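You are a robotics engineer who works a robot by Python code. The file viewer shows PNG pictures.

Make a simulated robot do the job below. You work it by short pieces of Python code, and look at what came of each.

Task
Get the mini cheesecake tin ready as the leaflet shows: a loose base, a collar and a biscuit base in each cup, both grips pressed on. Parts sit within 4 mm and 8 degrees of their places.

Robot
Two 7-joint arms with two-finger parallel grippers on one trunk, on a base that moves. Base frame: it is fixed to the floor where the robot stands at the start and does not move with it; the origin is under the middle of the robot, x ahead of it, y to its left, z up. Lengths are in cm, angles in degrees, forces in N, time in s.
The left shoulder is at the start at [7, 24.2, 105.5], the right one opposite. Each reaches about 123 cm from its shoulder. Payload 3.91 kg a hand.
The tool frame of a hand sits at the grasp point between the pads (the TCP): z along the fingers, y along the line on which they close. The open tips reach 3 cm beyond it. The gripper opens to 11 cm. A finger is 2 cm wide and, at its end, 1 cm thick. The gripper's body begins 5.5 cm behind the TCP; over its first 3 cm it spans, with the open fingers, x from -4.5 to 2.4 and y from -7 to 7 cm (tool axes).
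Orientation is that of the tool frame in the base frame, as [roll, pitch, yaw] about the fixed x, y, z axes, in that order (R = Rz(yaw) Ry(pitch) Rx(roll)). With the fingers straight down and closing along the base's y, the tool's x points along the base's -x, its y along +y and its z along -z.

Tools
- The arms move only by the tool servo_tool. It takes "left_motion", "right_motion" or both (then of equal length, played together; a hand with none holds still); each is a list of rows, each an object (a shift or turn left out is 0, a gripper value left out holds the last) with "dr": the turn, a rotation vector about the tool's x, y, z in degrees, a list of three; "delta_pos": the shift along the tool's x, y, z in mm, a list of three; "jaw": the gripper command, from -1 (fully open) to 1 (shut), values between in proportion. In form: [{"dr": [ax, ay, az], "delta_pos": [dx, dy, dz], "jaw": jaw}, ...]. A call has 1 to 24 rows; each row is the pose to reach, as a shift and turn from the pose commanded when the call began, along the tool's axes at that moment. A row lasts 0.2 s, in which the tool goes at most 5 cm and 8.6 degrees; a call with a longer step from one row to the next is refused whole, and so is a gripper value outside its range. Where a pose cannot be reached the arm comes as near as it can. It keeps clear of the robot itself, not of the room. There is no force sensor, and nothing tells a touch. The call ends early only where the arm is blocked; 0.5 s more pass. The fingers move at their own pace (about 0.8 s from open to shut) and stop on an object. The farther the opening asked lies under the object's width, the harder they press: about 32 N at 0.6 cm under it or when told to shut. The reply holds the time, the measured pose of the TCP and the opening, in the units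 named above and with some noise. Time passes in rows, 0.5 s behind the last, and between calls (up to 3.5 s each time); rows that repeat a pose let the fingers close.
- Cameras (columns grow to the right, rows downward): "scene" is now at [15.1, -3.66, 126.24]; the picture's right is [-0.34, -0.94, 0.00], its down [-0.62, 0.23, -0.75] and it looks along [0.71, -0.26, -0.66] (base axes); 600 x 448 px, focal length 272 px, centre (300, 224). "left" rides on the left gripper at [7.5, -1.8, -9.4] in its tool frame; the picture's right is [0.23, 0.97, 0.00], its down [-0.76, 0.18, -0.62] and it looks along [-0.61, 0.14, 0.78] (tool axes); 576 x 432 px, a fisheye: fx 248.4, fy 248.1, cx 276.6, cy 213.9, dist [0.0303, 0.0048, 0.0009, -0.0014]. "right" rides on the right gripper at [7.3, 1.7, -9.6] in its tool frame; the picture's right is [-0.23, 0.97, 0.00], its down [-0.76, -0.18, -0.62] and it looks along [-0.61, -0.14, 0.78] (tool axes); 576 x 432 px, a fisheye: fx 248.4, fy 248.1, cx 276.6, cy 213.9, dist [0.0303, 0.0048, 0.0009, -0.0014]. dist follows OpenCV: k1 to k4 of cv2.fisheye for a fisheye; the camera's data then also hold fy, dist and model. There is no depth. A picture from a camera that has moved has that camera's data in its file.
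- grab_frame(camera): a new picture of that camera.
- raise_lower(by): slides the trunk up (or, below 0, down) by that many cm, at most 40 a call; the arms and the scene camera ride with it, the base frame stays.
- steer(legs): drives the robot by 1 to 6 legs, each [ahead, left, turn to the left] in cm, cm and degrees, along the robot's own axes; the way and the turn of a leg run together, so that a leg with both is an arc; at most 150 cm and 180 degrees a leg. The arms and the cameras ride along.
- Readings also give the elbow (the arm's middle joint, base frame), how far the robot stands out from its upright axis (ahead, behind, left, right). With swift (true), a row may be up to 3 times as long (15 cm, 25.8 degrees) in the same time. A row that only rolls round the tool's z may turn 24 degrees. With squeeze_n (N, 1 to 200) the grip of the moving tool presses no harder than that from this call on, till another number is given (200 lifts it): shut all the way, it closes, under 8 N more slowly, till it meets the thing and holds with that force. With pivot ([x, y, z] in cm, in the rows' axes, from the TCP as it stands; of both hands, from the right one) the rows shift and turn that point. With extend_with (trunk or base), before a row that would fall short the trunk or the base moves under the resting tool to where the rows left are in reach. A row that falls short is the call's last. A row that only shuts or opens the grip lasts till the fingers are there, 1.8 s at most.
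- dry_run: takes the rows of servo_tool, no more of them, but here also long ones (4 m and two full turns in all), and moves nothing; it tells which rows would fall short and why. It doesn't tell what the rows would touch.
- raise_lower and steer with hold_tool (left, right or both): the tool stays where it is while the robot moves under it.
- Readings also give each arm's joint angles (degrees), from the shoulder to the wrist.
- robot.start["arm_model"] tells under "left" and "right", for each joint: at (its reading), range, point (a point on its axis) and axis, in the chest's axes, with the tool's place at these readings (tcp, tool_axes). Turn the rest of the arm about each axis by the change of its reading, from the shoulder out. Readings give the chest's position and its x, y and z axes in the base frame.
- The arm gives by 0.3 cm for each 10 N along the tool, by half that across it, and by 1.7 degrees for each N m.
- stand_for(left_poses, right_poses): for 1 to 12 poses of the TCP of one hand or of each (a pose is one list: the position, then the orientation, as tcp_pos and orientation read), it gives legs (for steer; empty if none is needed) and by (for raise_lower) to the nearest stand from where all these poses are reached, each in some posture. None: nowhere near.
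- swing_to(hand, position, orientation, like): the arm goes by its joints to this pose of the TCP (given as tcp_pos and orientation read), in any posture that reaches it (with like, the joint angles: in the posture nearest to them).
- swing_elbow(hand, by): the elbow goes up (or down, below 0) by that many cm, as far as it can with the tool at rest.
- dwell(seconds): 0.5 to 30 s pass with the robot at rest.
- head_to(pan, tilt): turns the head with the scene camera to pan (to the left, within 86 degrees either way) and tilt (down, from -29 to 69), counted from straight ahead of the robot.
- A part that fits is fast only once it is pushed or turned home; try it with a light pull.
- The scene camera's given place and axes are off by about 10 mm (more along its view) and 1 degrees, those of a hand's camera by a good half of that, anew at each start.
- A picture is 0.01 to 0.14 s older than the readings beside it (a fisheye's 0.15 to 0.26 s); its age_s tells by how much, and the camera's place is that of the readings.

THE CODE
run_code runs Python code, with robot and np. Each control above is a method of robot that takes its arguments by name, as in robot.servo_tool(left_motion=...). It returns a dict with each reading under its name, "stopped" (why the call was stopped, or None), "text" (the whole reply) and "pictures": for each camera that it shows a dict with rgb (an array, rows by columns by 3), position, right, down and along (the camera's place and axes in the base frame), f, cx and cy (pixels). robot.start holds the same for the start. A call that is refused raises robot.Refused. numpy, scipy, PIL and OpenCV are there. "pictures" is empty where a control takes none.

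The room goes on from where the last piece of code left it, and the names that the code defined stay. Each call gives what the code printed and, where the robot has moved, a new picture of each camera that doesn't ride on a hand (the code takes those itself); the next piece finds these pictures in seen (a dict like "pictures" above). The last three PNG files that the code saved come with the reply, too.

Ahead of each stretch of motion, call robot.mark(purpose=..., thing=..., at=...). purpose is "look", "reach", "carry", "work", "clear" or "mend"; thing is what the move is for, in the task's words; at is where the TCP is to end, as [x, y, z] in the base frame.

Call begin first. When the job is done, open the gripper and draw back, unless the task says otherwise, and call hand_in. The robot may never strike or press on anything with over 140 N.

Request:
begin()

```text
The code runs in /workdir/runs/start0.
time_s: 0.0
left_tcp_pos: [73.72, 6.19, 112.05]
left_orientation: [179.9, 0.0, -179.9]
left_opening: 11.01
left_joint angles: [97.8, 31.2, -71.4, 99.6, -79.4, 110.8, -108.6]
left_elbow: [54.75, 49.54, 113.26]
right_tcp_pos: [58.47, -51.51, 117.11]
right_orientation: [180.0, 0.0, -179.9]
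right_opening: 10.99
right_joint angles: [122.8, 76.8, -90.9, 111.0, -71.0, 115.6, -141.6]
right_elbow: [20.62, -76.19, 114.11]
trunk travel left (down, up): [-50.0, 44.0]
robot x, y, heading: [0.07, -0.2, -0.2]
stands out: [79.5, 27.0, 57.9, 84.6]
chest position: [0.92, -0.33, 105.49]
chest axes: [[1.0, 0.0, -0.0085], [0.0, 1.0, 0.0029], [0.0085, -0.0029, 1.0]]
head pan, tilt: [-20.1, 40.6]
at 0 s; pictures: scene
```

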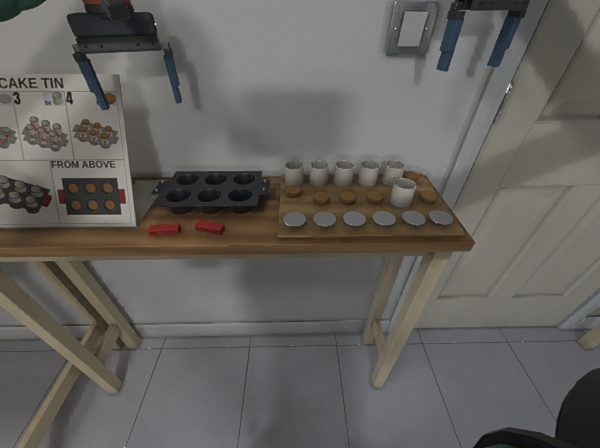

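```python
from PIL import Image
import cv2, json
def save(p,name,scale=1,crop=None):
    im=Image.fromarray(p['rgb'] if isinstance(p,dict) else p)
    if crop: im=im.crop(crop)
    if scale!=1: im=im.resize((int(im.width*scale),int(im.height*scale)),Image.LANCZOS)
    im.save(name)
print(robot.start.keys())
print({k:v for k,v in robot.start.items() if k not in('pictures',)})
P={}
for c in ['scene','left','right']:
    r=robot.grab_frame(camera=c)
    P[c]=r['pictures'][c]
    print(c,{k:v for k,v in P[c].items() if k!='rgb'})
save(P['scene'],'s.png',2.5)
save(P['left'],'l.png',2)
save(P['right'],'r.png',2)
```

```text
dict_keys(['stopped', 'text', 'time_s', 'left_tcp_pos', 'left_orientation', 'left_opening', 'left_joint angles', 'left_elbow', 'right_tcp_pos', 'right_orientation', 'right_opening', 'right_joint angles', 'right_elbow', 'trunk travel left (down, up)', 'robot x, y, heading', 'stands out', 'chest position', 'chest axes', 'head pan, tilt', 'pictures', 'arm_model'])
{'stopped': None, 'text': 'time_s: 0.0\nleft_tcp_pos: [73.72, 6.19, 112.05]\nleft_orientation: [179.9, 0.0, -179.9]\nleft_opening: 11.01\nleft_joint angles: [97.8, 31.2, -71.4, 99.6, -79.4, 110.8, -108.6]\nleft_elbow: [54.75, 49.54, 113.26]\nright_tcp_pos: [58.47, -51.51, 117.11]\nright_orientation: [180.0, 0.0, -179.9]\nright_opening: 10.99\nright_joint angles: [122.8, 76.8, -90.9, 111.0, -71.0, 115.6, -141.6]\nright_elbow: [20.62, -76.19, 114.11]\ntrunk travel left (down, up): [-50.0, 44.0]\nrobot x, y, heading: [0.07, -0.2, -0.2]\nstands out: [79.5, 27.0, 57.9, 84.6]\nchest position: [0.92, -0.33, 105.49]\nchest axes: [[1.0, 0.0, -0.0085], [0.0, 1.0, 0.0029], [0.0085, -0.0029, 1.0]]\nhead pan, tilt: [-20.1, 40.6]', 'time_s': 0.0, 'left_tcp_pos': [73.72, 6.19, 112.05], 'left_orientation': [179.9,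 0.0, -179.9], 'left_opening': 11.01, 'left_joint angles': [97.8, 31.2, -71.4, 99.6, -79.4, 110.8, -108.6], 'left_elbow': [54.75, 49.54, 113.26], 'right_tcp_pos': [58.47, -51.51, 117.11], 'right_orientation': [180.0, 0.0, -179.9], 'right_opening': 10.99, 'right_joint angles': [122.8, 76.8, -90.9, 111.0, -71.0, 115.6, -141.6], 'right_elbow': [20.62, -76.19, 114.11], 'trunk travel left (down, up)': [-50.0, 44.0], 'robot x, y, heading': [0.07, -0.2, -0.2], 'stands out': [79.5, 27.0, 57.9, 84.6], 'chest position': [0.92, -0.33, 105.49], 'chest axes': [[1.0, 0.0, -0.0085], [0.0, 1.0, 0.0029], [0.0085, -0.0029, 1.0]], 'head pan, tilt': [-20.1, 40.6], 'arm_model': {'left': {'at': [97.77, 31.21, -71.38, 99.58, -79.44, 110.77, -108.59], 'range': [[-66.0, 170.0], [-23.0, 147.0], [-147.0, 147.0], [2.0, 144.0], [-164.0, 164.0], [-115.0, 115.0], [-172.0, 172.0]], 'point': [[6.1, 15.89, 0.08], [6.1, 24.55, 0.06], [19.83, 32.96, 2.03], [53.51, 49.59, 8.07], [61.56, 36.86, 14.55], [71.51, 6.84, 26.89], [71.6, 6.82, 21.39]], 'axis': [[0.0, -1.0, 0.0029], [-0.1437, 0.0028, 0.9896], [-0.8464, -0.5186, -0.1214], [0.3, -0.2758, -0.9132], [-0.2931, 0.8844, -0.3633], [0.9474, 0.3197, 0.014], [-0.0163, 0.0043, 0.9999]], 'slides': [False, False, False, False, False, False, False], 'tcp': [71.82, 6.76, 7.89], 'tool_axes': [[-0.9999, -0.001, -0.0163], [-0.0009, 1.0, -0.0043], [0.0163, -0.0043, -0.9999]]}, 'right': {'at': [122.79, 76.83, -90.92, 110.99, -71.01, 115.57, -141.58], 'range': [[-66.0, 170.0], [-23.0, 147.0], [-147.0, 147.0], [2.0, 144.0], [-164.0, 164.0], [-115.0, 115.0], [-172.0, 172.0]], 'point': [[6.1, -15.29, 0.17], [6.1, -23.95, 0.19], [9.19, -39.74, 2.27], [19.45, -75.73, 9.04], [32.39, -69.81, 17.2], [56.15, -50.71, 32.13], [56.23, -50.74, 26.64]], 'axis': [[0.0, -1.0, 0.0029], [0.5488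, -0.0024, -0.836], [0.1905, -0.9733, 0.1278], [-0.5357, 0.0061, 0.8444], [0.6999, 0.5627, 0.4399], [-0.6211, 0.7836, -0.0142], [0.0161, -0.0054, -0.9999]], 'slides': [False, False, False, False, False, False, False], 'tcp': [56.45, -50.82, 13.14], 'tool_axes': [[-0.9999, 0.0002, -0.0161], [0.0003, 1.0, -0.0054], [0.0161, -0.0054, -0.9999]]}}}
scene {'position': array([ 15.1 ,  -3.66, 126.24]), 'right': array([-3.436e-01, -9.391e-01,  2.000e-04]), 'down': array([-0.6171,  0.2256, -0.7538]), 'along': array([ 0.7079, -0.2592, -0.657 ]), 'f': 272.0, 'cx': 300.0, 'cy': 224.0, 'age_s': 0.039}
left {'position': array([ 66.26,   4.44, 121.33]), 'right': array([-2.281e-01,  9.736e-01,  5.000e-04]), 'down': array([0.7623, 0.1782, 0.6222]), 'along': array([ 0.6057,  0.1424, -0.7828]), 'f': 248.4, 'cx': 276.6, 'cy': 213.9, 'fy': 248.1, 'dist': array([ 0.0303,  0.0048,  0.0009, -0.0014]), 'model': 'fisheye', 'age_s': 0.253}
right {'position': array([ 51.29, -49.75, 126.87]), 'right': array([ 0.2279,  0.9737, -0.0013]), 'down': array([ 0.763 , -0.1778,  0.6214]), 'along': array([ 0.605 , -0.1426, -0.7835]), 'f': 248.4, 'cx': 276.6, 'cy': 213.9, 'fy': 248.1, 'dist': array([ 0.0303,  0.0048,  0.0009, -0.0014]), 'model': 'fisheye', 'age_s': 0.242}
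at 0 s; pictures: s.png, l.png, r.png
```

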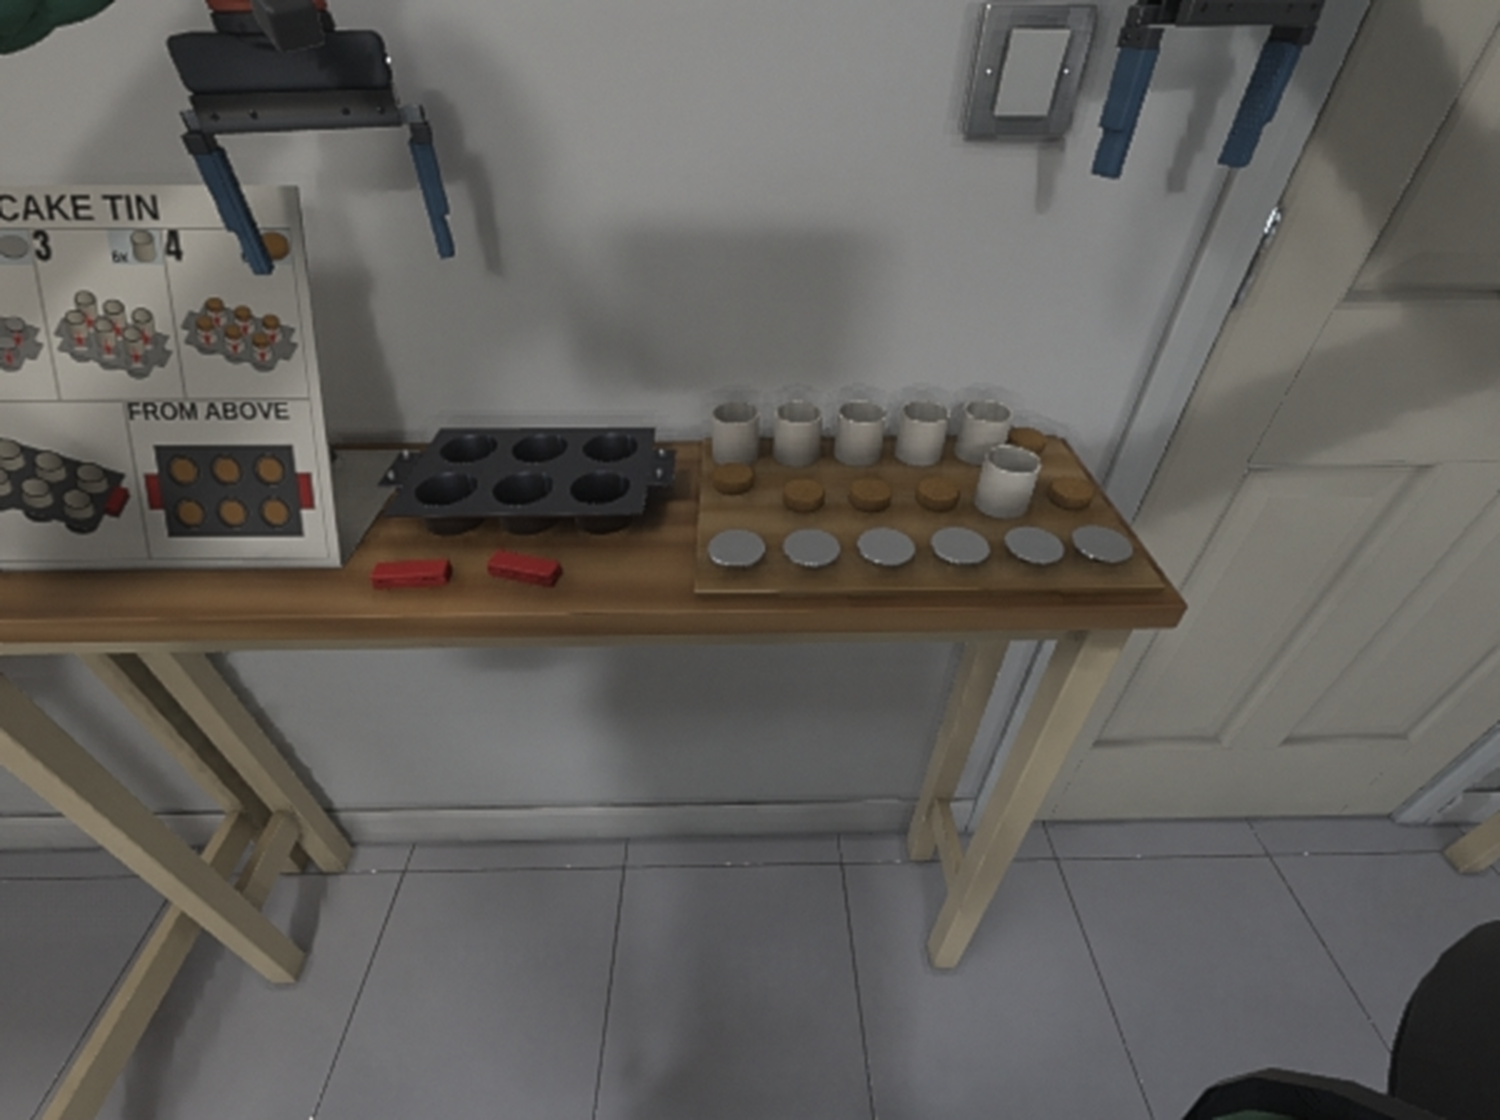

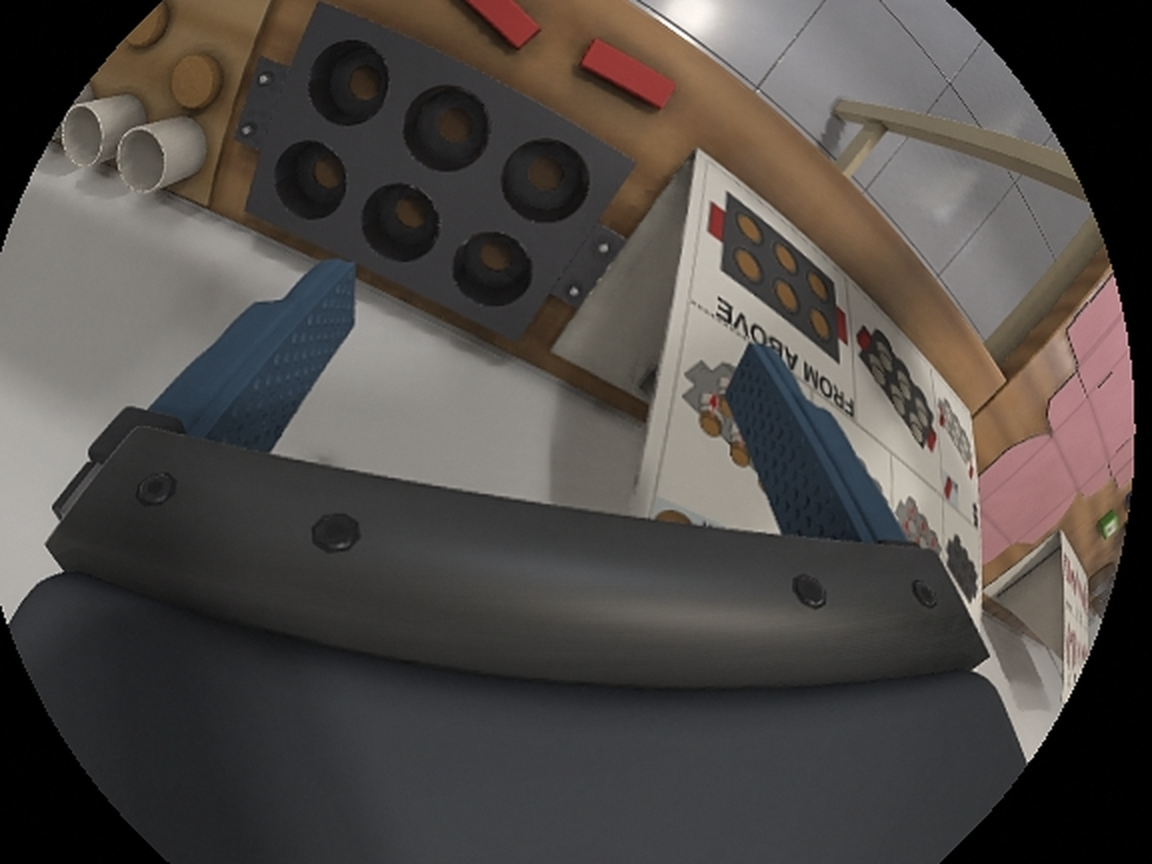

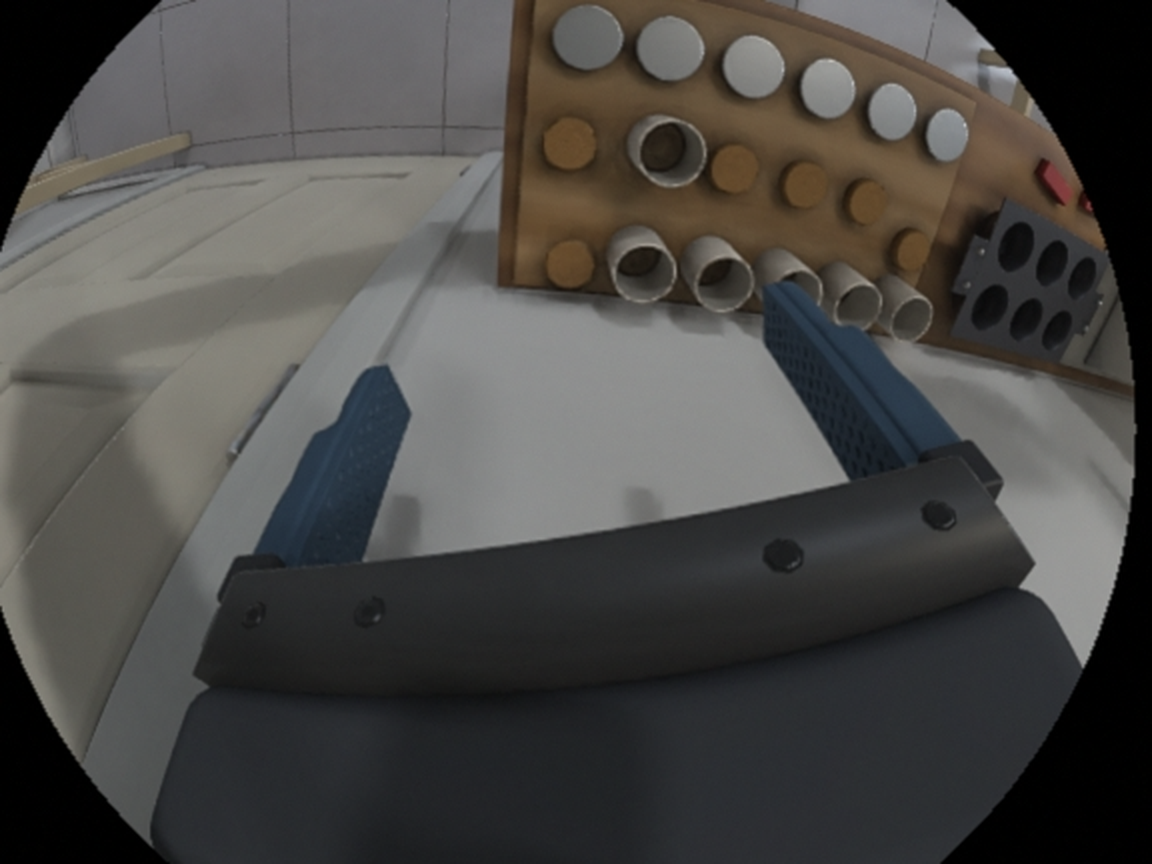

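```python
robot.mark(purpose="look",thing="leaflet",at=robot.start['left_tcp_pos'])
r=robot.head_to(pan=14,tilt=30)
print(r['text'])
p=robot.grab_frame(camera='scene')['pictures']['scene']
P['scene2']=p
print({k:v for k,v in p.items() if k!='rgb'})
save(p,'s.png',2.5)
```

```text
time_s: 1.4
left_tcp_pos: [73.72, 6.17, 112.07]
left_orientation: [179.9, -0.1, -179.9]
left_opening: 11.01
left_joint angles: [97.8, 31.2, -71.4, 99.5, -79.4, 110.9, -108.6]
left_elbow: [54.41, 49.33, 113.24]
right_tcp_pos: [58.47, -51.51, 117.13]
right_orientation: [179.9, 0.0, -179.9]
right_opening: 10.99
right_joint angles: [122.8, 76.8, -90.9, 110.9, -70.9, 115.6, -141.6]
right_elbow: [20.62, -76.19, 114.11]
trunk travel left (down, up): [-50.0, 44.0]
robot x, y, heading: [0.07, -0.2, -0.2]
stands out: [79.5, 27.0, 57.9, 84.6]
chest position: [0.92, -0.33, 105.49]
chest axes: [[1.0, 0.0, -0.0085], [0.0, 1.0, 0.0029], [0.0085, -0.0029, 1.0]]
head pan, tilt: [14.0, 30.0]
{'position': array([ 16.13,   2.15, 128.08]), 'right': array([ 0.2423, -0.9702, -0.0048]), 'down': array([-0.4932, -0.1189, -0.8618]), 'along': array([ 0.8355,  0.2112, -0.5073]), 'f': 272.0, 'cx': 300.0, 'cy': 224.0, 'age_s': 0.034}
at 1 s; pictures: scene, s.png
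```

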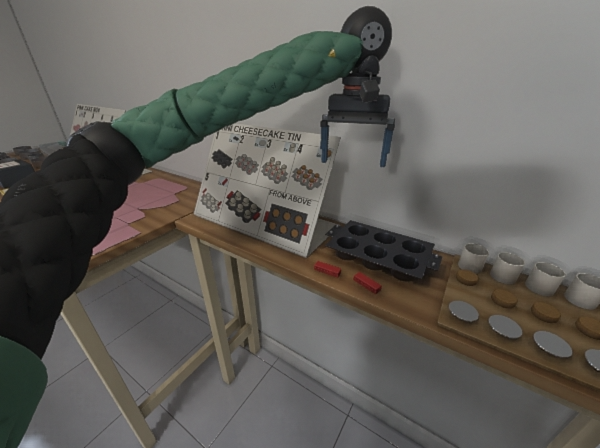

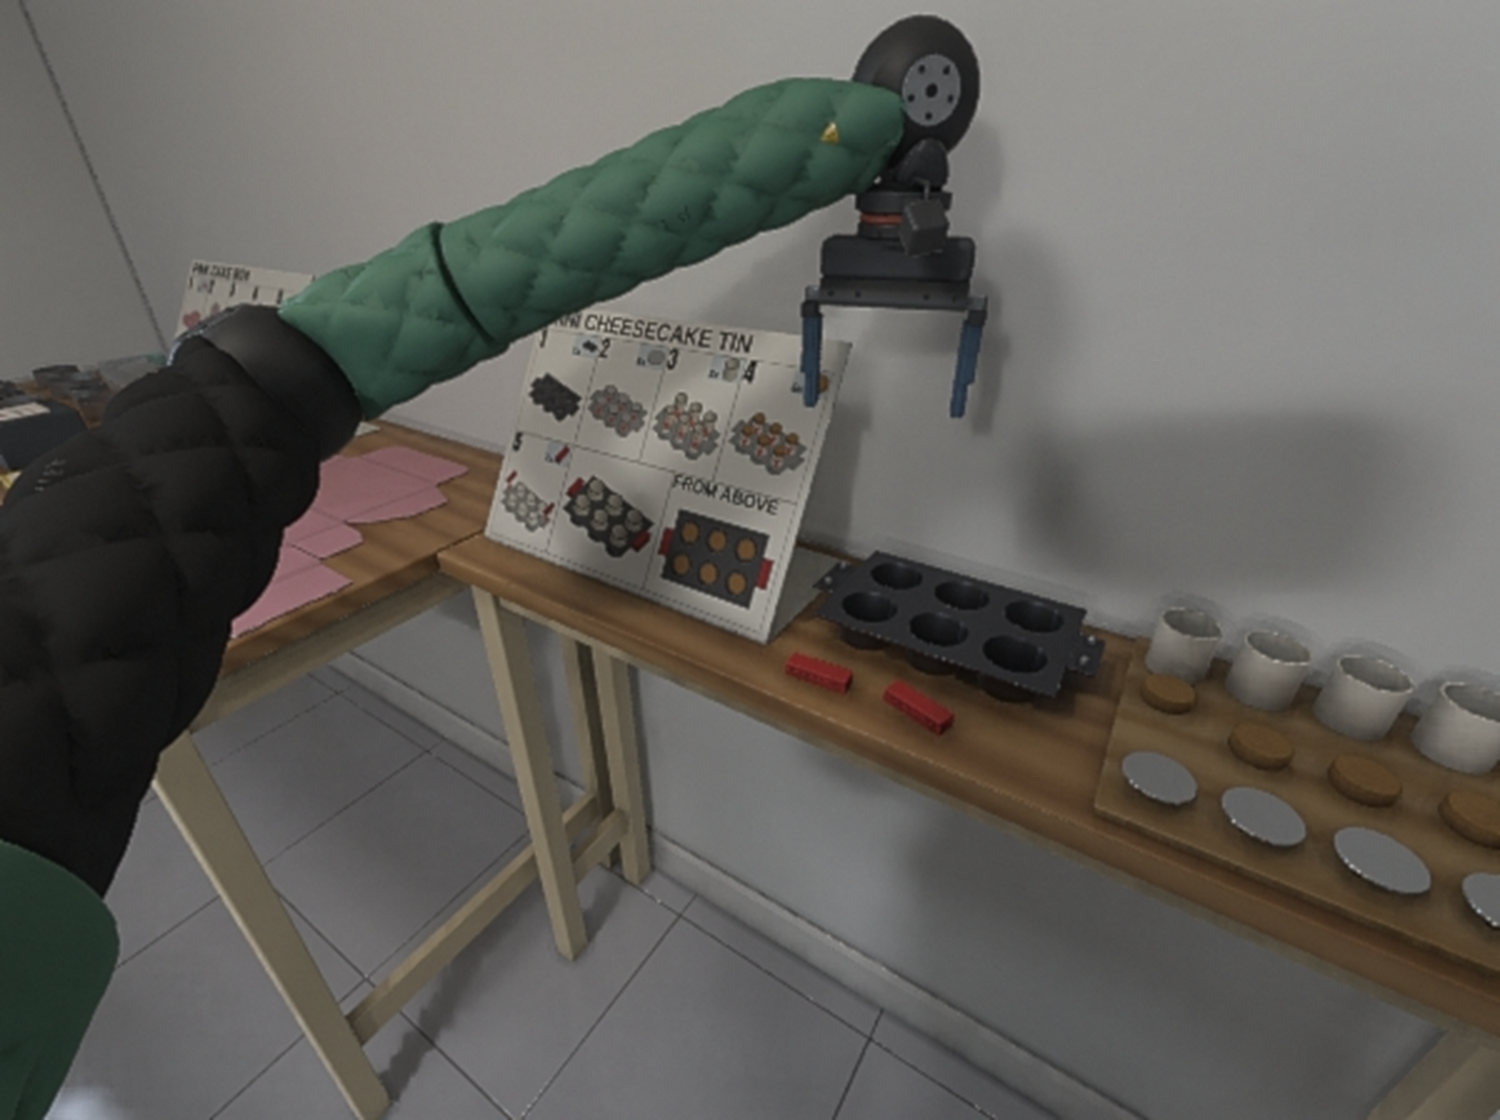

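```python
def grab(c,n=6):
    ps=[robot.grab_frame(camera=c)['pictures'][c] for i in range(n)]
    p=dict(ps[-1])
    p['rgb']=np.clip(np.mean([q['rgb'].astype(float) for q in ps],0)+.5,0,255).astype(np.uint8)
    for k in ['position','right','down','along']:
        p[k]=np.mean([q[k] for q in ps],0)
    return p
p=grab('scene',10);P['scene2']=p
save(p,'a.png',9,(185,115,345,265))
save(p,'b.png',9,(305,210,455,300))
P['left']=grab('left',10);P['right']=grab('right',10)
save(P['left'],'c.png',5,(100,0,360,180))
```

```text
at 1 s; pictures: a.png, b.png, c.png
```

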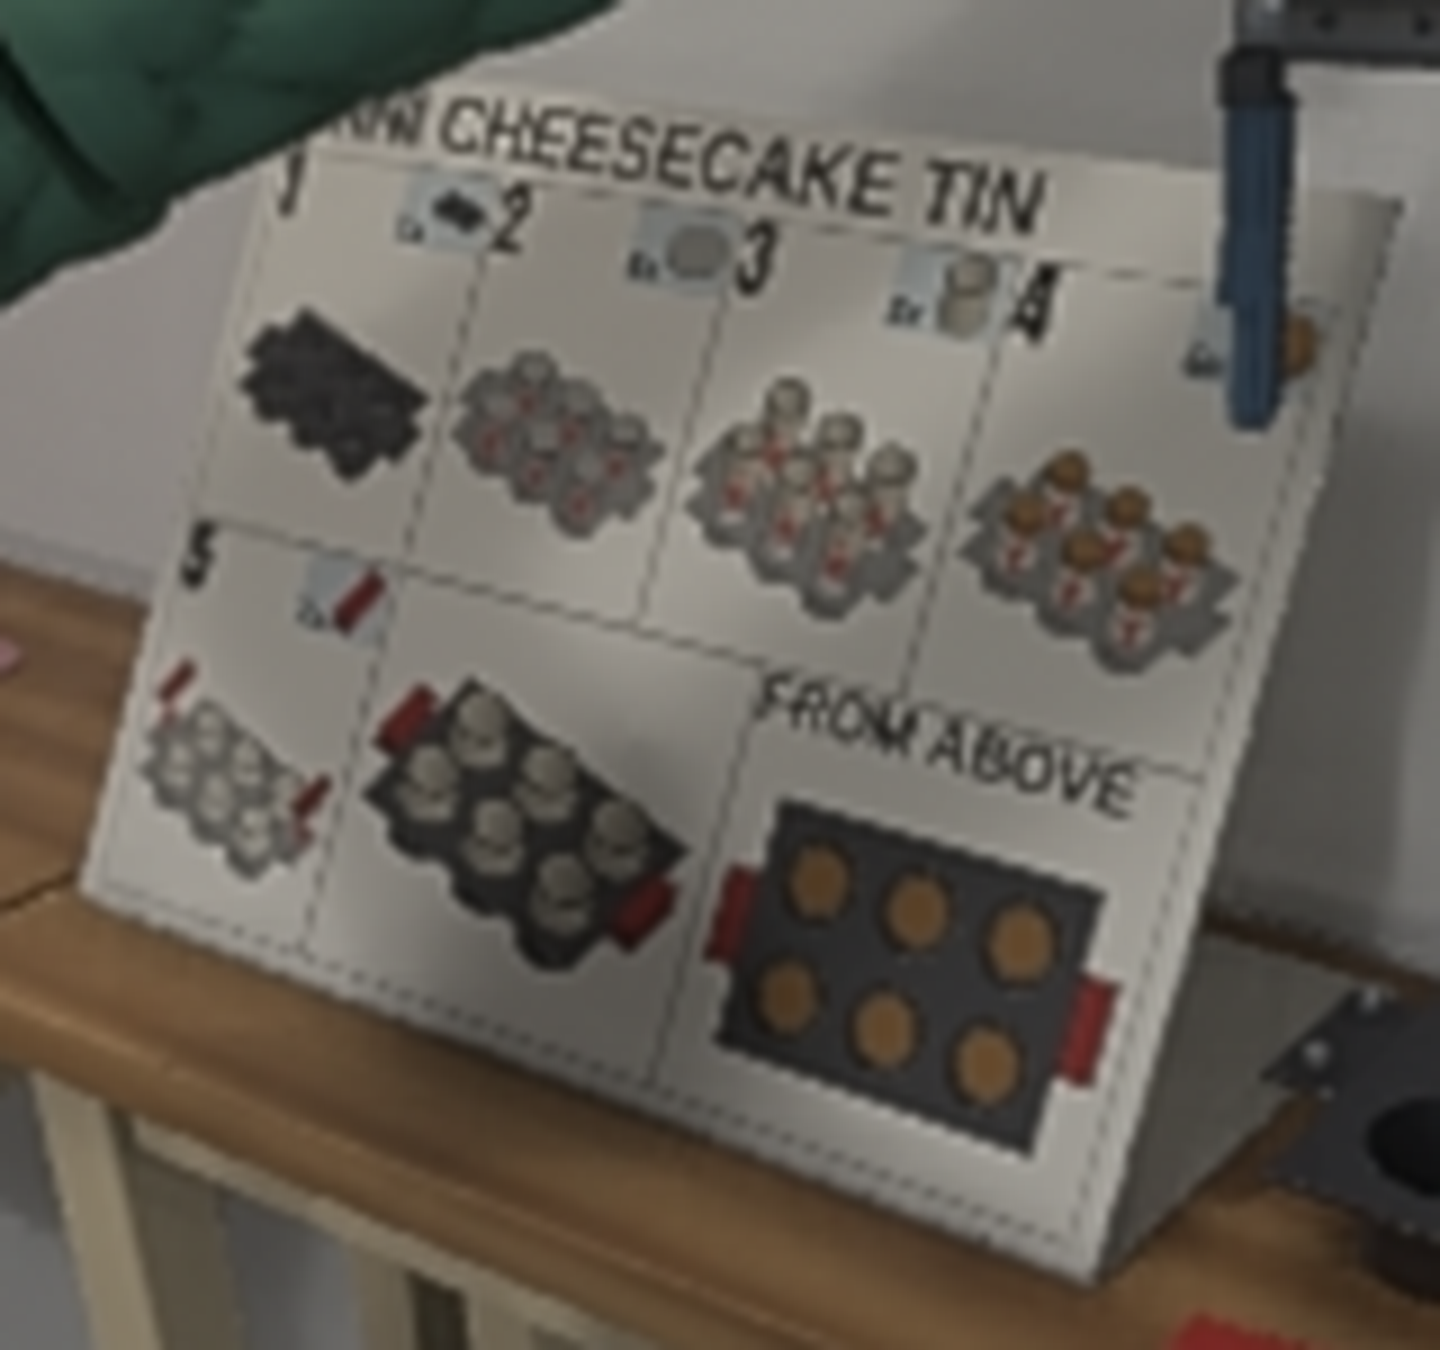

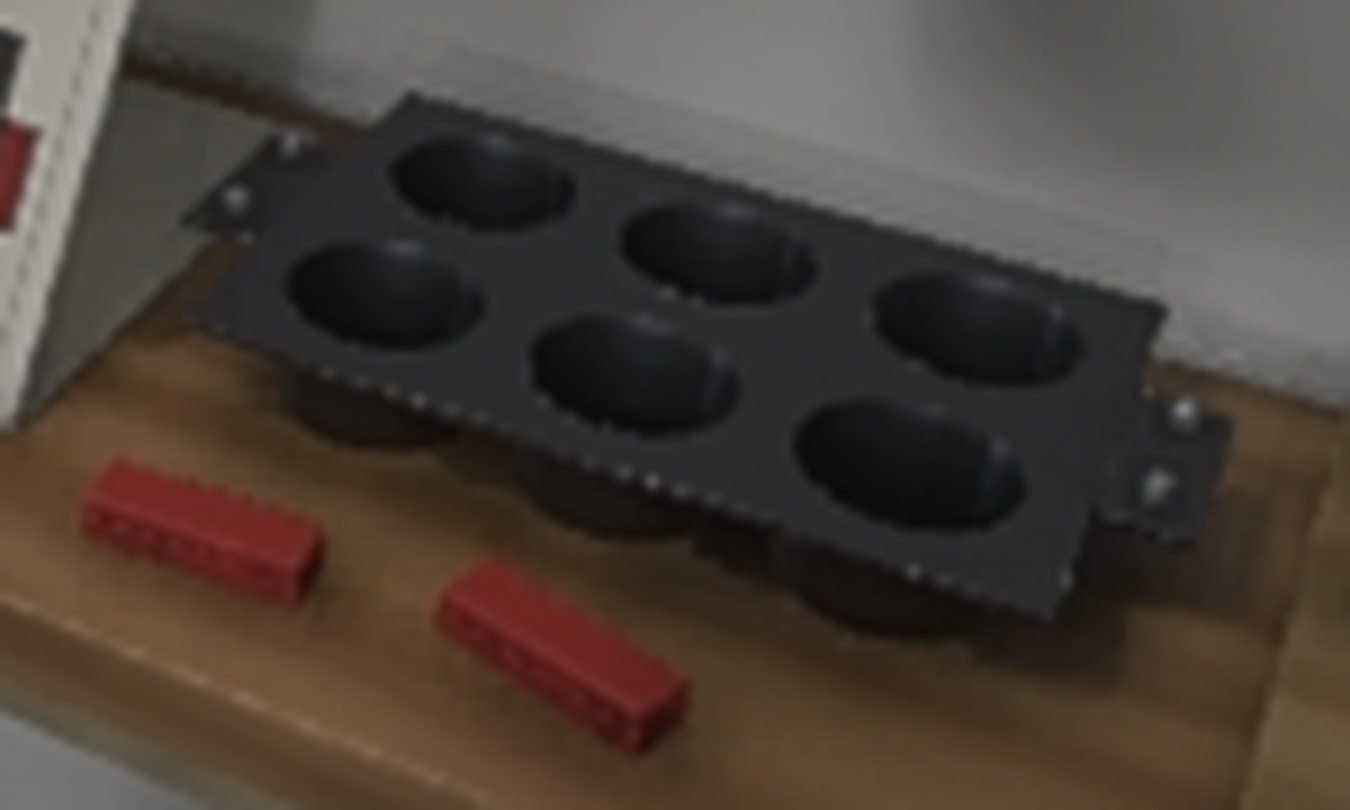

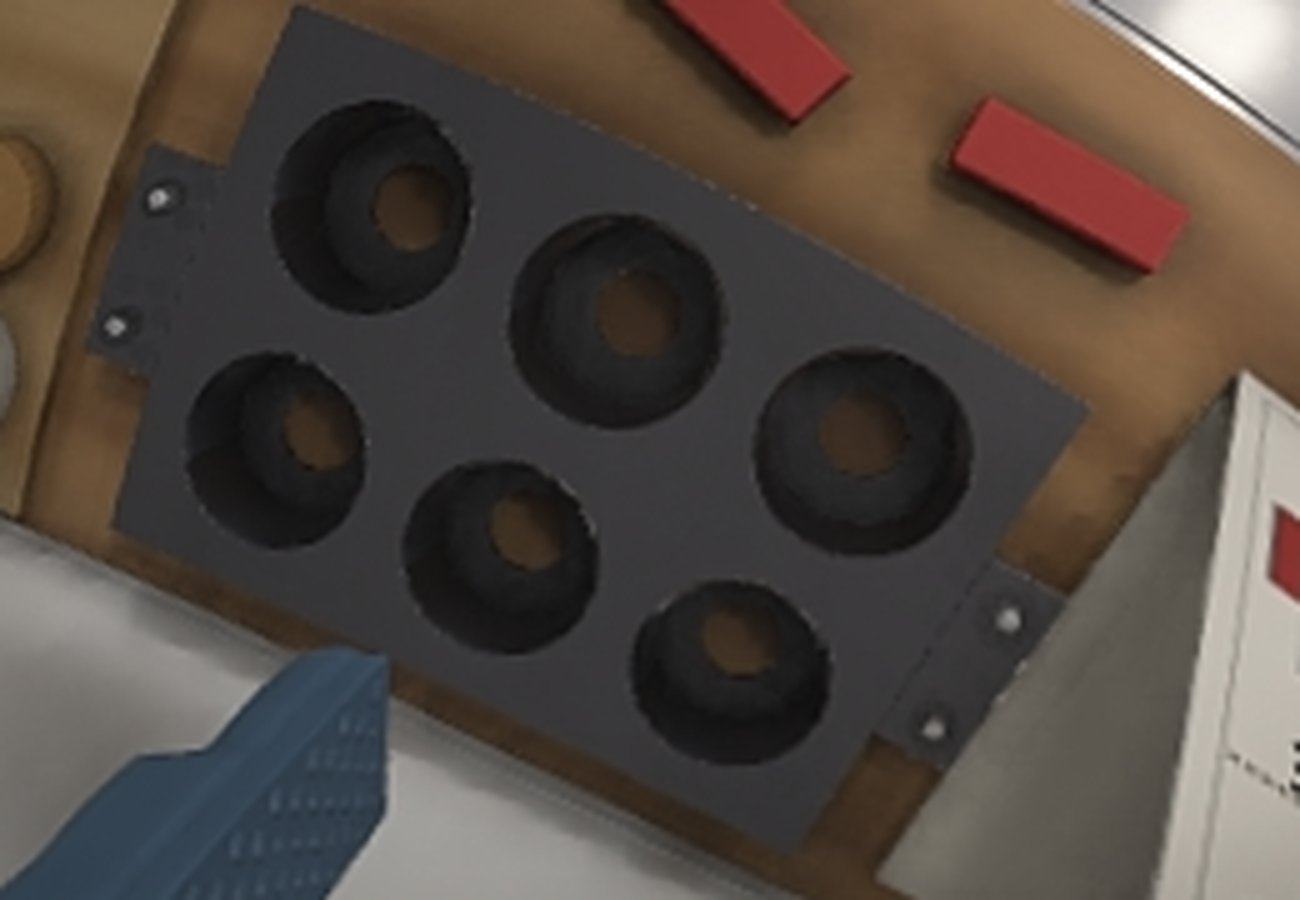

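```python
from scipy.spatial.transform import Rotation as Rot
from scipy.optimize import least_squares
from PIL import ImageDraw
def camR(p):
    M=np.array([p['right'],p['down'],p['along']]).T
    U,_,V=np.linalg.svd(M);return U@V
def proj(p,X):
    X=np.atleast_2d(X).astype(float)
    c=(X-p['position'])@camR(p)
    if p.get('model')=='fisheye':
        r=np.hypot(c[:,0],c[:,1]);th=np.arctan2(r,c[:,2]);k=p['dist']
        td=th*(1+k[0]*th**2+k[1]*th**4+k[2]*th**6+k[3]*th**8)
        s=td/np.maximum(r,1e-9)
        return np.c_[p['f']*c[:,0]*s+p['cx'],p['fy']*c[:,1]*s+p['cy']]
    return np.c_[p['f']*c[:,0]/c[:,2]+p['cx'],p['f']*c[:,1]/c[:,2]+p['cy']]
def ray(p,uv):
    uv=np.atleast_2d(uv).astype(float)
    x=(uv[:,0]-p['cx'])/p['f'];y=(uv[:,1]-p['cy'])/p.get('fy',p['f'])
    if p.get('model')=='fisheye':
        td=np.hypot(x,y);th=td.copy();k=p['dist']
        for i in range(20): th=td/(1+k[0]*th**2+k[1]*th**4+k[2]*th**6+k[3]*th**8)
        s=np.sin(th)/np.maximum(td,1e-9)
        c=np.c_[x*s,y*s,np.cos(th)]
    else:
        c=np.c_[x,y,np.ones(len(x))];c/=np.linalg.norm(c,axis=1)[:,None]
    return c@camR(p).T
def onz(p,uv,z):
    d=ray(p,uv);t=(z-p['position'][2])/d[:,2]
    return p['position']+d*t[:,None]
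def tri(obs):
    A=np.zeros((3,3));b=np.zeros(3)
    for p,uv in obs:
        d=ray(p,uv)[0];M=np.eye(3)-np.outer(d,d);A+=M;b+=M@p['position']
    X=np.linalg.solve(A,b)
    return X,[np.round(proj(p,X)[0]-uv,1) for p,uv in obs]
def zoom(p,name,crop,s,pts=None,grid=10,gamma=1.0):
    a=p['rgb'].astype(float)/255
    a=(np.clip(a,0,1)**gamma*255).astype(np.uint8)
    im=Image.fromarray(a).crop(crop);im=im.resize((im.width*s,im.height*s),Image.BICUBIC)
    d=ImageDraw.Draw(im)
    if grid:
        for x in range((crop[0]//grid+1)*grid,crop[2],grid):
            X=(x-crop[0]+.5)*s;d.line([(X,0),(X,8)],fill=(255,255,0));d.text((X-8,10),str(x),fill=(255,255,0))
        for y in range((crop[1]//grid+1)*grid,crop[3],grid):
            Y=(y-crop[1]+.5)*s;d.line([(0,Y),(8,Y)],fill=(255,255,0));d.text((10,Y-5),str(y),fill=(255,255,0))
    if pts is not None:
        for u,v in pts:
            X=(u-crop[0]+.5)*s;Y=(v-crop[1]+.5)*s
            d.ellipse([X-1.5,Y-1.5,X+1.5,Y+1.5],fill=(0,255,0))
    im.save(name)
def uz(crop,s,xy): 
    xy=np.atleast_2d(xy).astype(float)
    return xy/s-0.5+np.array(crop[:2])
zoom(P['scene'],'a.png',(135,150,295,250),9,gamma=.7)
zoom(P['scene'],'b.png',(270,145,480,255),7,gamma=.8)
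zoom(P['right'],'c.png',(240,0,576,200),4,gamma=.8)
```

```text
at 1 s; pictures: a.png, b.png, c.png
```

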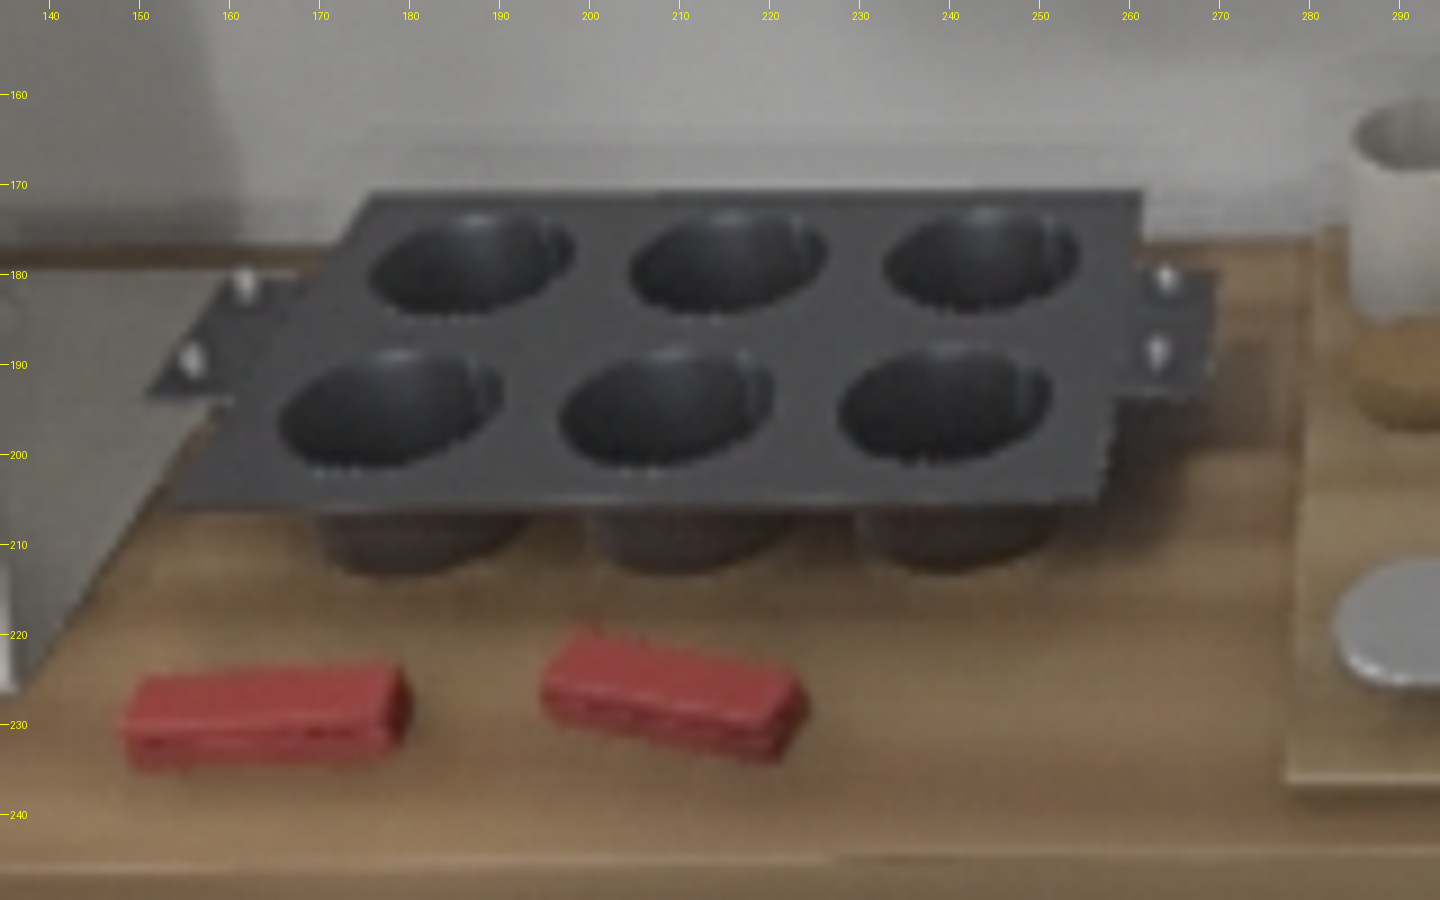

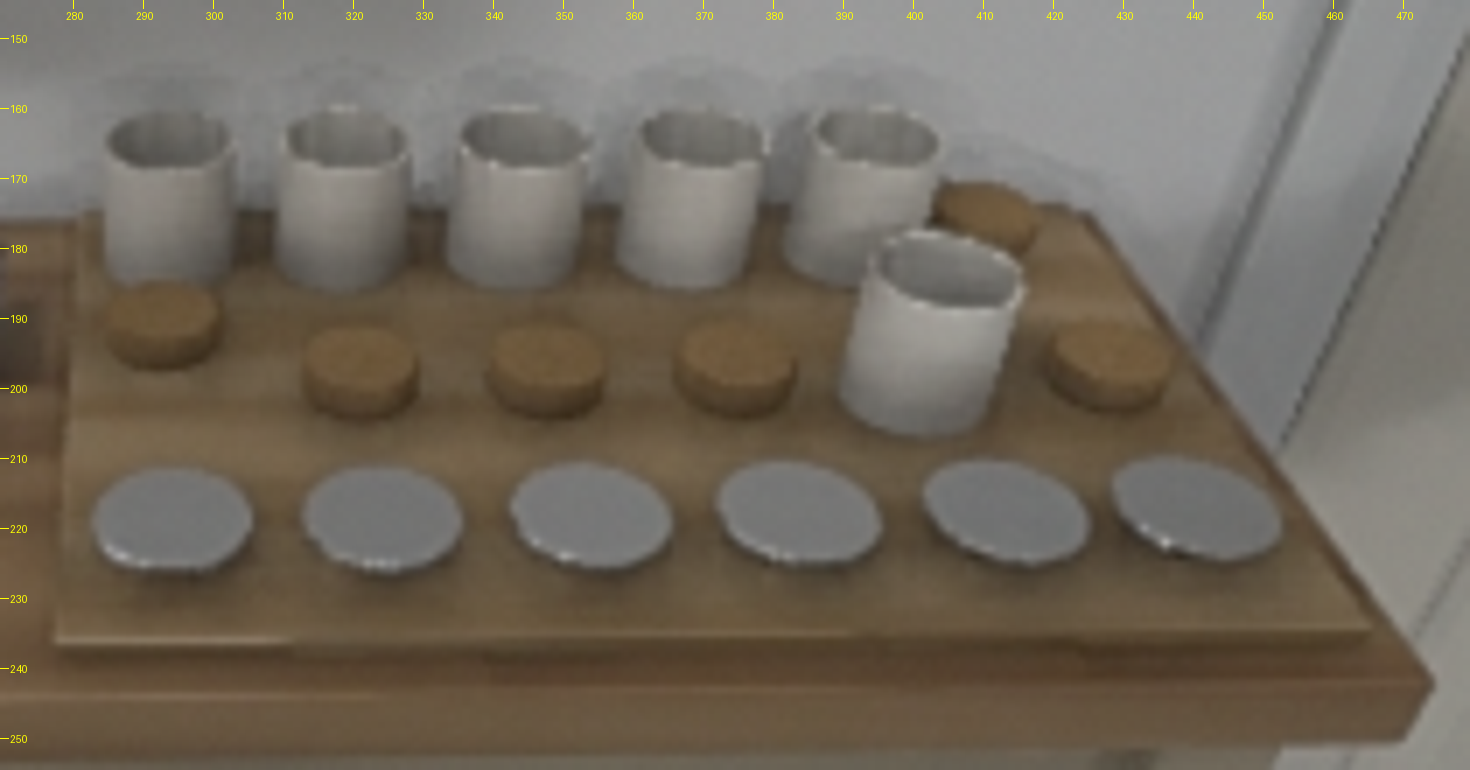

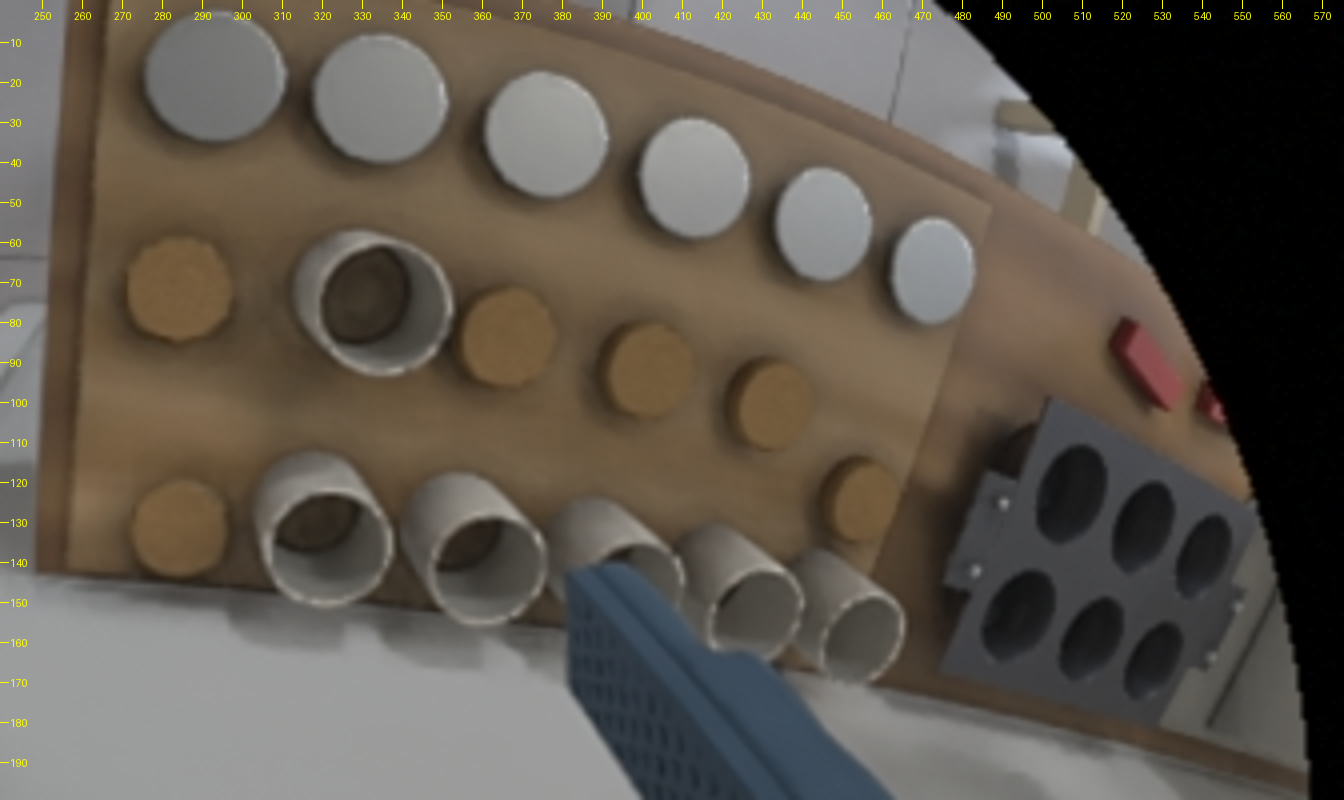

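```python
O={}
def add(view,crop,s,d):
    for k,v in d.items(): O.setdefault(k,{})[view]=uz(crop,s,v)[0]
add('scene',(135,150),9,dict(cBL=(372,193),cBR=(1143,190),cFR=(1100,500),cFL=(168,507),pLB=(246,285),pLF=(192,358),pRB=(1166,277),pRF=(1158,350),
 uBL=(472,263),uBM=(728,261),uBR=(981,260),uFL=(391,407),uFM=(667,405),uFR=(945,403),
 g1BL=(141,677),g1BR=(401,664),g1FR=(383,710),g1FL=(121,723),g2BL=(579,632),g2BR=(797,671),g2FR=(765,716),g2FL=(541,679)))
add('left',(100,0),5,dict(cFR=(298,5),cBR=(112,525),cBL=(790,852),cFL=(1090,408),pRF=(158,198),pRB=(116,325),pLF=(1008,618),pLB=(932,727),
 uFR=(371,207),uFM=(617,321),uFL=(863,451),uBR=(276,450),uBM=(501,556),uBL=(731,672),g1FR=(988,98),g1BR=(950,161),g1BL=(1152,273),g1FL=(1189,212),g2FL=(850,74),g2BL=(796,123)))
add('right',(240,0),4,dict(cFR=(1051,396),cBR=(941,670),cBL=(1160,725),cFL=(1255,508),pRF=(1003,502),pRB=(975,570),pLF=(1239,606),pLB=(1211,657),
 uFR=(1072,493),uFM=(1143,526),uFL=(1204,555),uBR=(1019,615),uBM=(1091,638),uBL=(1153,660),
 b6=(215,76),b5=(381,98),b4=(546,134),b3=(694,177),b2=(824,223),b1=(933,270),k1=(866,497),k2=(772,404),k3=(651,370),k4=(509,337),k5=(180,288),k6=(180,529),
 r1=(863,637),r2=(755,613),r4=(488,571),r5=(326,549),r6=(386,310),bdFL=(992,206),tBR=(35,572),bdBR=(68,568)))
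add('scene',(270,145),7,dict(b1=(173,517),b2=(383,517),b3=(591,514),b4=(799,511),b5=(1006,510),b6=(1197,507),k1=(163,313),k2=(360,357),k3=(547,355),k4=(736,354),k5=(1110,353),k6=(988,208),
 r1=(170,139),r2=(347,138),r3=(525,137),r4=(703,136),r5=(877,135),r6=(947,268),bdFL=(55,638),bdFR=(1370,630),tBR=(1090,212),tFR=(1435,682)))
add('scene2',(305,210),9,dict(cBL=(412,92),cBR=(1168,306),cFR=(1052,615),cFL=(185,320),pLB=(291,146),pLF=(236,196),pRB=(1184,410),pRF=(1157,485),uBL=(484,180),uBM=(718,251),uBR=(978,327),uFL=(386,294),uFM=(635,374),uFR=(909,462)))
np.set_printoptions(precision=2,suppress=True,linewidth=200)
for k,v in O.items():
    if len(v)>1:
        X,e=tri([(P[c],uv) for c,uv in v.items()])
        print(k,X,list(v),np.array(e).ravel())
def Rof(o): return Rot.from_euler('xyz',o,degrees=True).as_matrix()
st=robot.dwell if False else None
for h in ['left','right']:
    T=np.array(robot.start[h+'_tcp_pos']);R=Rof(robot.start[h+'_orientation'])
    pts=[T+R@np.array([x,y,z]) for x in(-1,1) for y in(-5.5,5.5,-6.5,6.5) for z in (3,)]
    zoom(P[h],h+'.png',(110,110,470,300),4,proj(P[h],pts),gamma=.7)
```

```text
cBL [83.05  5.08 90.81] ['scene', 'left', 'right', 'scene2'] [-0.   0.9 -4.1  0.5  0.6  0.  -1.4 -0.2]
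cBR [ 76.61 -15.49  90.42] ['scene', 'left', 'right', 'scene2'] [-0.4  0.6 -4.7  0.7 -0.5 -0.6 -2.4 -0. ]
cFR [ 62.76 -10.93  90.43] ['scene', 'left', 'right', 'scene2'] [-0.6  0.3 -5.3  0.5 -0.2 -0.5 -2.5  0.3]
cFL [69.5   9.77 90.5 ] ['scene', 'left', 'right', 'scene2'] [ 1.3  1.4 -3.8  0.9  2.   0.9 -1.2  0.4]
pLB [78.51  8.12 91.05] ['scene', 'left', 'right', 'scene2'] [ 0.6  1.2 -3.5  1.3  1.1 -0.  -1.  -0.1]
pLF [75.09  9.25 91.22] ['scene', 'left', 'right', 'scene2'] [ 0.8  1.  -3.3  1.4  1.2 -0.1 -1.1 -0.1]
pRB [ 70.97 -14.89  90.96] ['scene', 'left', 'right', 'scene2'] [ 0.1  0.6 -4.2  0.9 -0.1 -0.5 -2.4 -0. ]
pRF [ 67.63 -13.79  90.98] ['scene', 'left', 'right', 'scene2'] [-0.1  0.5 -4.2  0.6 -0.2 -0.4 -2.3 -0. ]
uBL [78.34  2.56 90.65] ['scene', 'left', 'right', 'scene2'] [ 0.3  1.1 -4.6  1.5  1.2  0.1 -1.4  0.3]
uBM [76.27 -3.92 90.53] ['scene', 'left', 'right', 'scene2'] [ 0.   1.2 -5.   1.3  0.9  0.1 -1.7  0.3]
uBR [ 74.17 -10.43  90.47] ['scene', 'left', 'right', 'scene2'] [-0.1  0.9 -5.4  1.2  0.4 -0.1 -2.3  0.3]
uFL [71.87  4.73 90.71] ['scene', 'left', 'right', 'scene2'] [ 0.6  1.1 -4.1  1.1  1.2  0.1 -1.4 -0. ]
uFM [69.84 -1.73 90.57] ['scene', 'left', 'right', 'scene2'] [ 0.4  1.  -4.8  1.1  1.   0.1 -1.9  0.1]
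uFR [67.72 -8.26 90.52] ['scene', 'left', 'right', 'scene2'] [-0.   0.8 -5.   0.9  0.5 -0.1 -2.2  0.2]
g1BL [65.64 10.95 89.04] ['scene', 'left'] [-0.1  0.  -0.1 -0. ]
g1BR [64.29  5.46 88.86] ['scene', 'left'] [-0.6  0.2 -1.  -0.1]
g1FR [62.56  5.89 89.01] ['scene', 'left'] [-0.8  0.2 -1.3 -0.1]
g1FL [63.89 11.3  89.2 ] ['scene', 'left'] [-0.4  0.  -0.5 -0.1]
g2BL [64.19  1.59 88.73] ['scene', 'left'] [-1.   0.4 -1.9 -0.1]
g2FL [62.73  2.56 88.75] ['scene', 'left'] [-1.1  0.4 -2.  -0.1]
b6 [ 47.48 -47.06  89.04] ['right', 'scene'] [-3.4 -2.8 -3.  -0.9]
b5 [ 49.29 -41.52  89.11] ['right', 'scene'] [-2.8 -2.5 -2.4 -1. ]
b4 [ 51.32 -35.63  89.15] ['right', 'scene'] [-2.  -1.9 -1.7 -1. ]
b3 [ 53.33 -29.69  89.11] ['right', 'scene'] [-1.4 -1.4 -1.1 -0.8]
b2 [ 55.31 -23.71  89.11] ['right', 'scene'] [-1.  -1.  -0.8 -0.7]
b1 [ 57.36 -17.75  89.1 ] ['right', 'scene'] [-0.4 -0.4 -0.3 -0.3]
k1 [ 67.53 -20.96  89.36] ['right', 'scene'] [-0.2 -0.2 -0.1 -0.2]
k2 [ 62.87 -26.32  89.32] ['right', 'scene'] [-0.4 -0.4 -0.3 -0.2]
k3 [ 60.85 -32.16  89.43] ['right', 'scene'] [-1.  -1.  -0.7 -0.6]
k4 [ 58.82 -38.07  89.45] ['right', 'scene'] [-1.7 -1.6 -1.2 -0.8]
k5 [ 54.83 -49.9   89.29] ['right', 'scene'] [-3.  -2.4 -2.3 -0.9]
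k6 [ 63.99 -51.91  89.44] ['right', 'scene'] [-2.6 -2.3 -1.9 -1. ]
r1 [ 72.47 -23.01  93.11] ['right', 'scene'] [-0.1 -0.1 -0.1 -0.1]
r2 [ 70.48 -28.93  93.1 ] ['right', 'scene'] [-0.3 -0.3 -0.2 -0.2]
r4 [ 66.6  -40.77  93.17] ['right', 'scene'] [-1.7 -1.8 -1.1 -1. ]
r5 [ 64.66 -46.68  93.07] ['right', 'scene'] [-2.  -1.9 -1.3 -0.9]
r6 [ 56.41 -43.44  93.16] ['right', 'scene'] [-2.8 -2.6 -2.  -1.1]
bdFL [ 54.6  -13.17  87.93] ['right', 'scene'] [-0.1 -0.1 -0.1 -0.1]
tBR [ 65.25 -58.42  87.18] ['right', 'scene'] [-2.4 -1.9 -1.8 -0.8]
at 1 s; pictures: left.png, right.png
```

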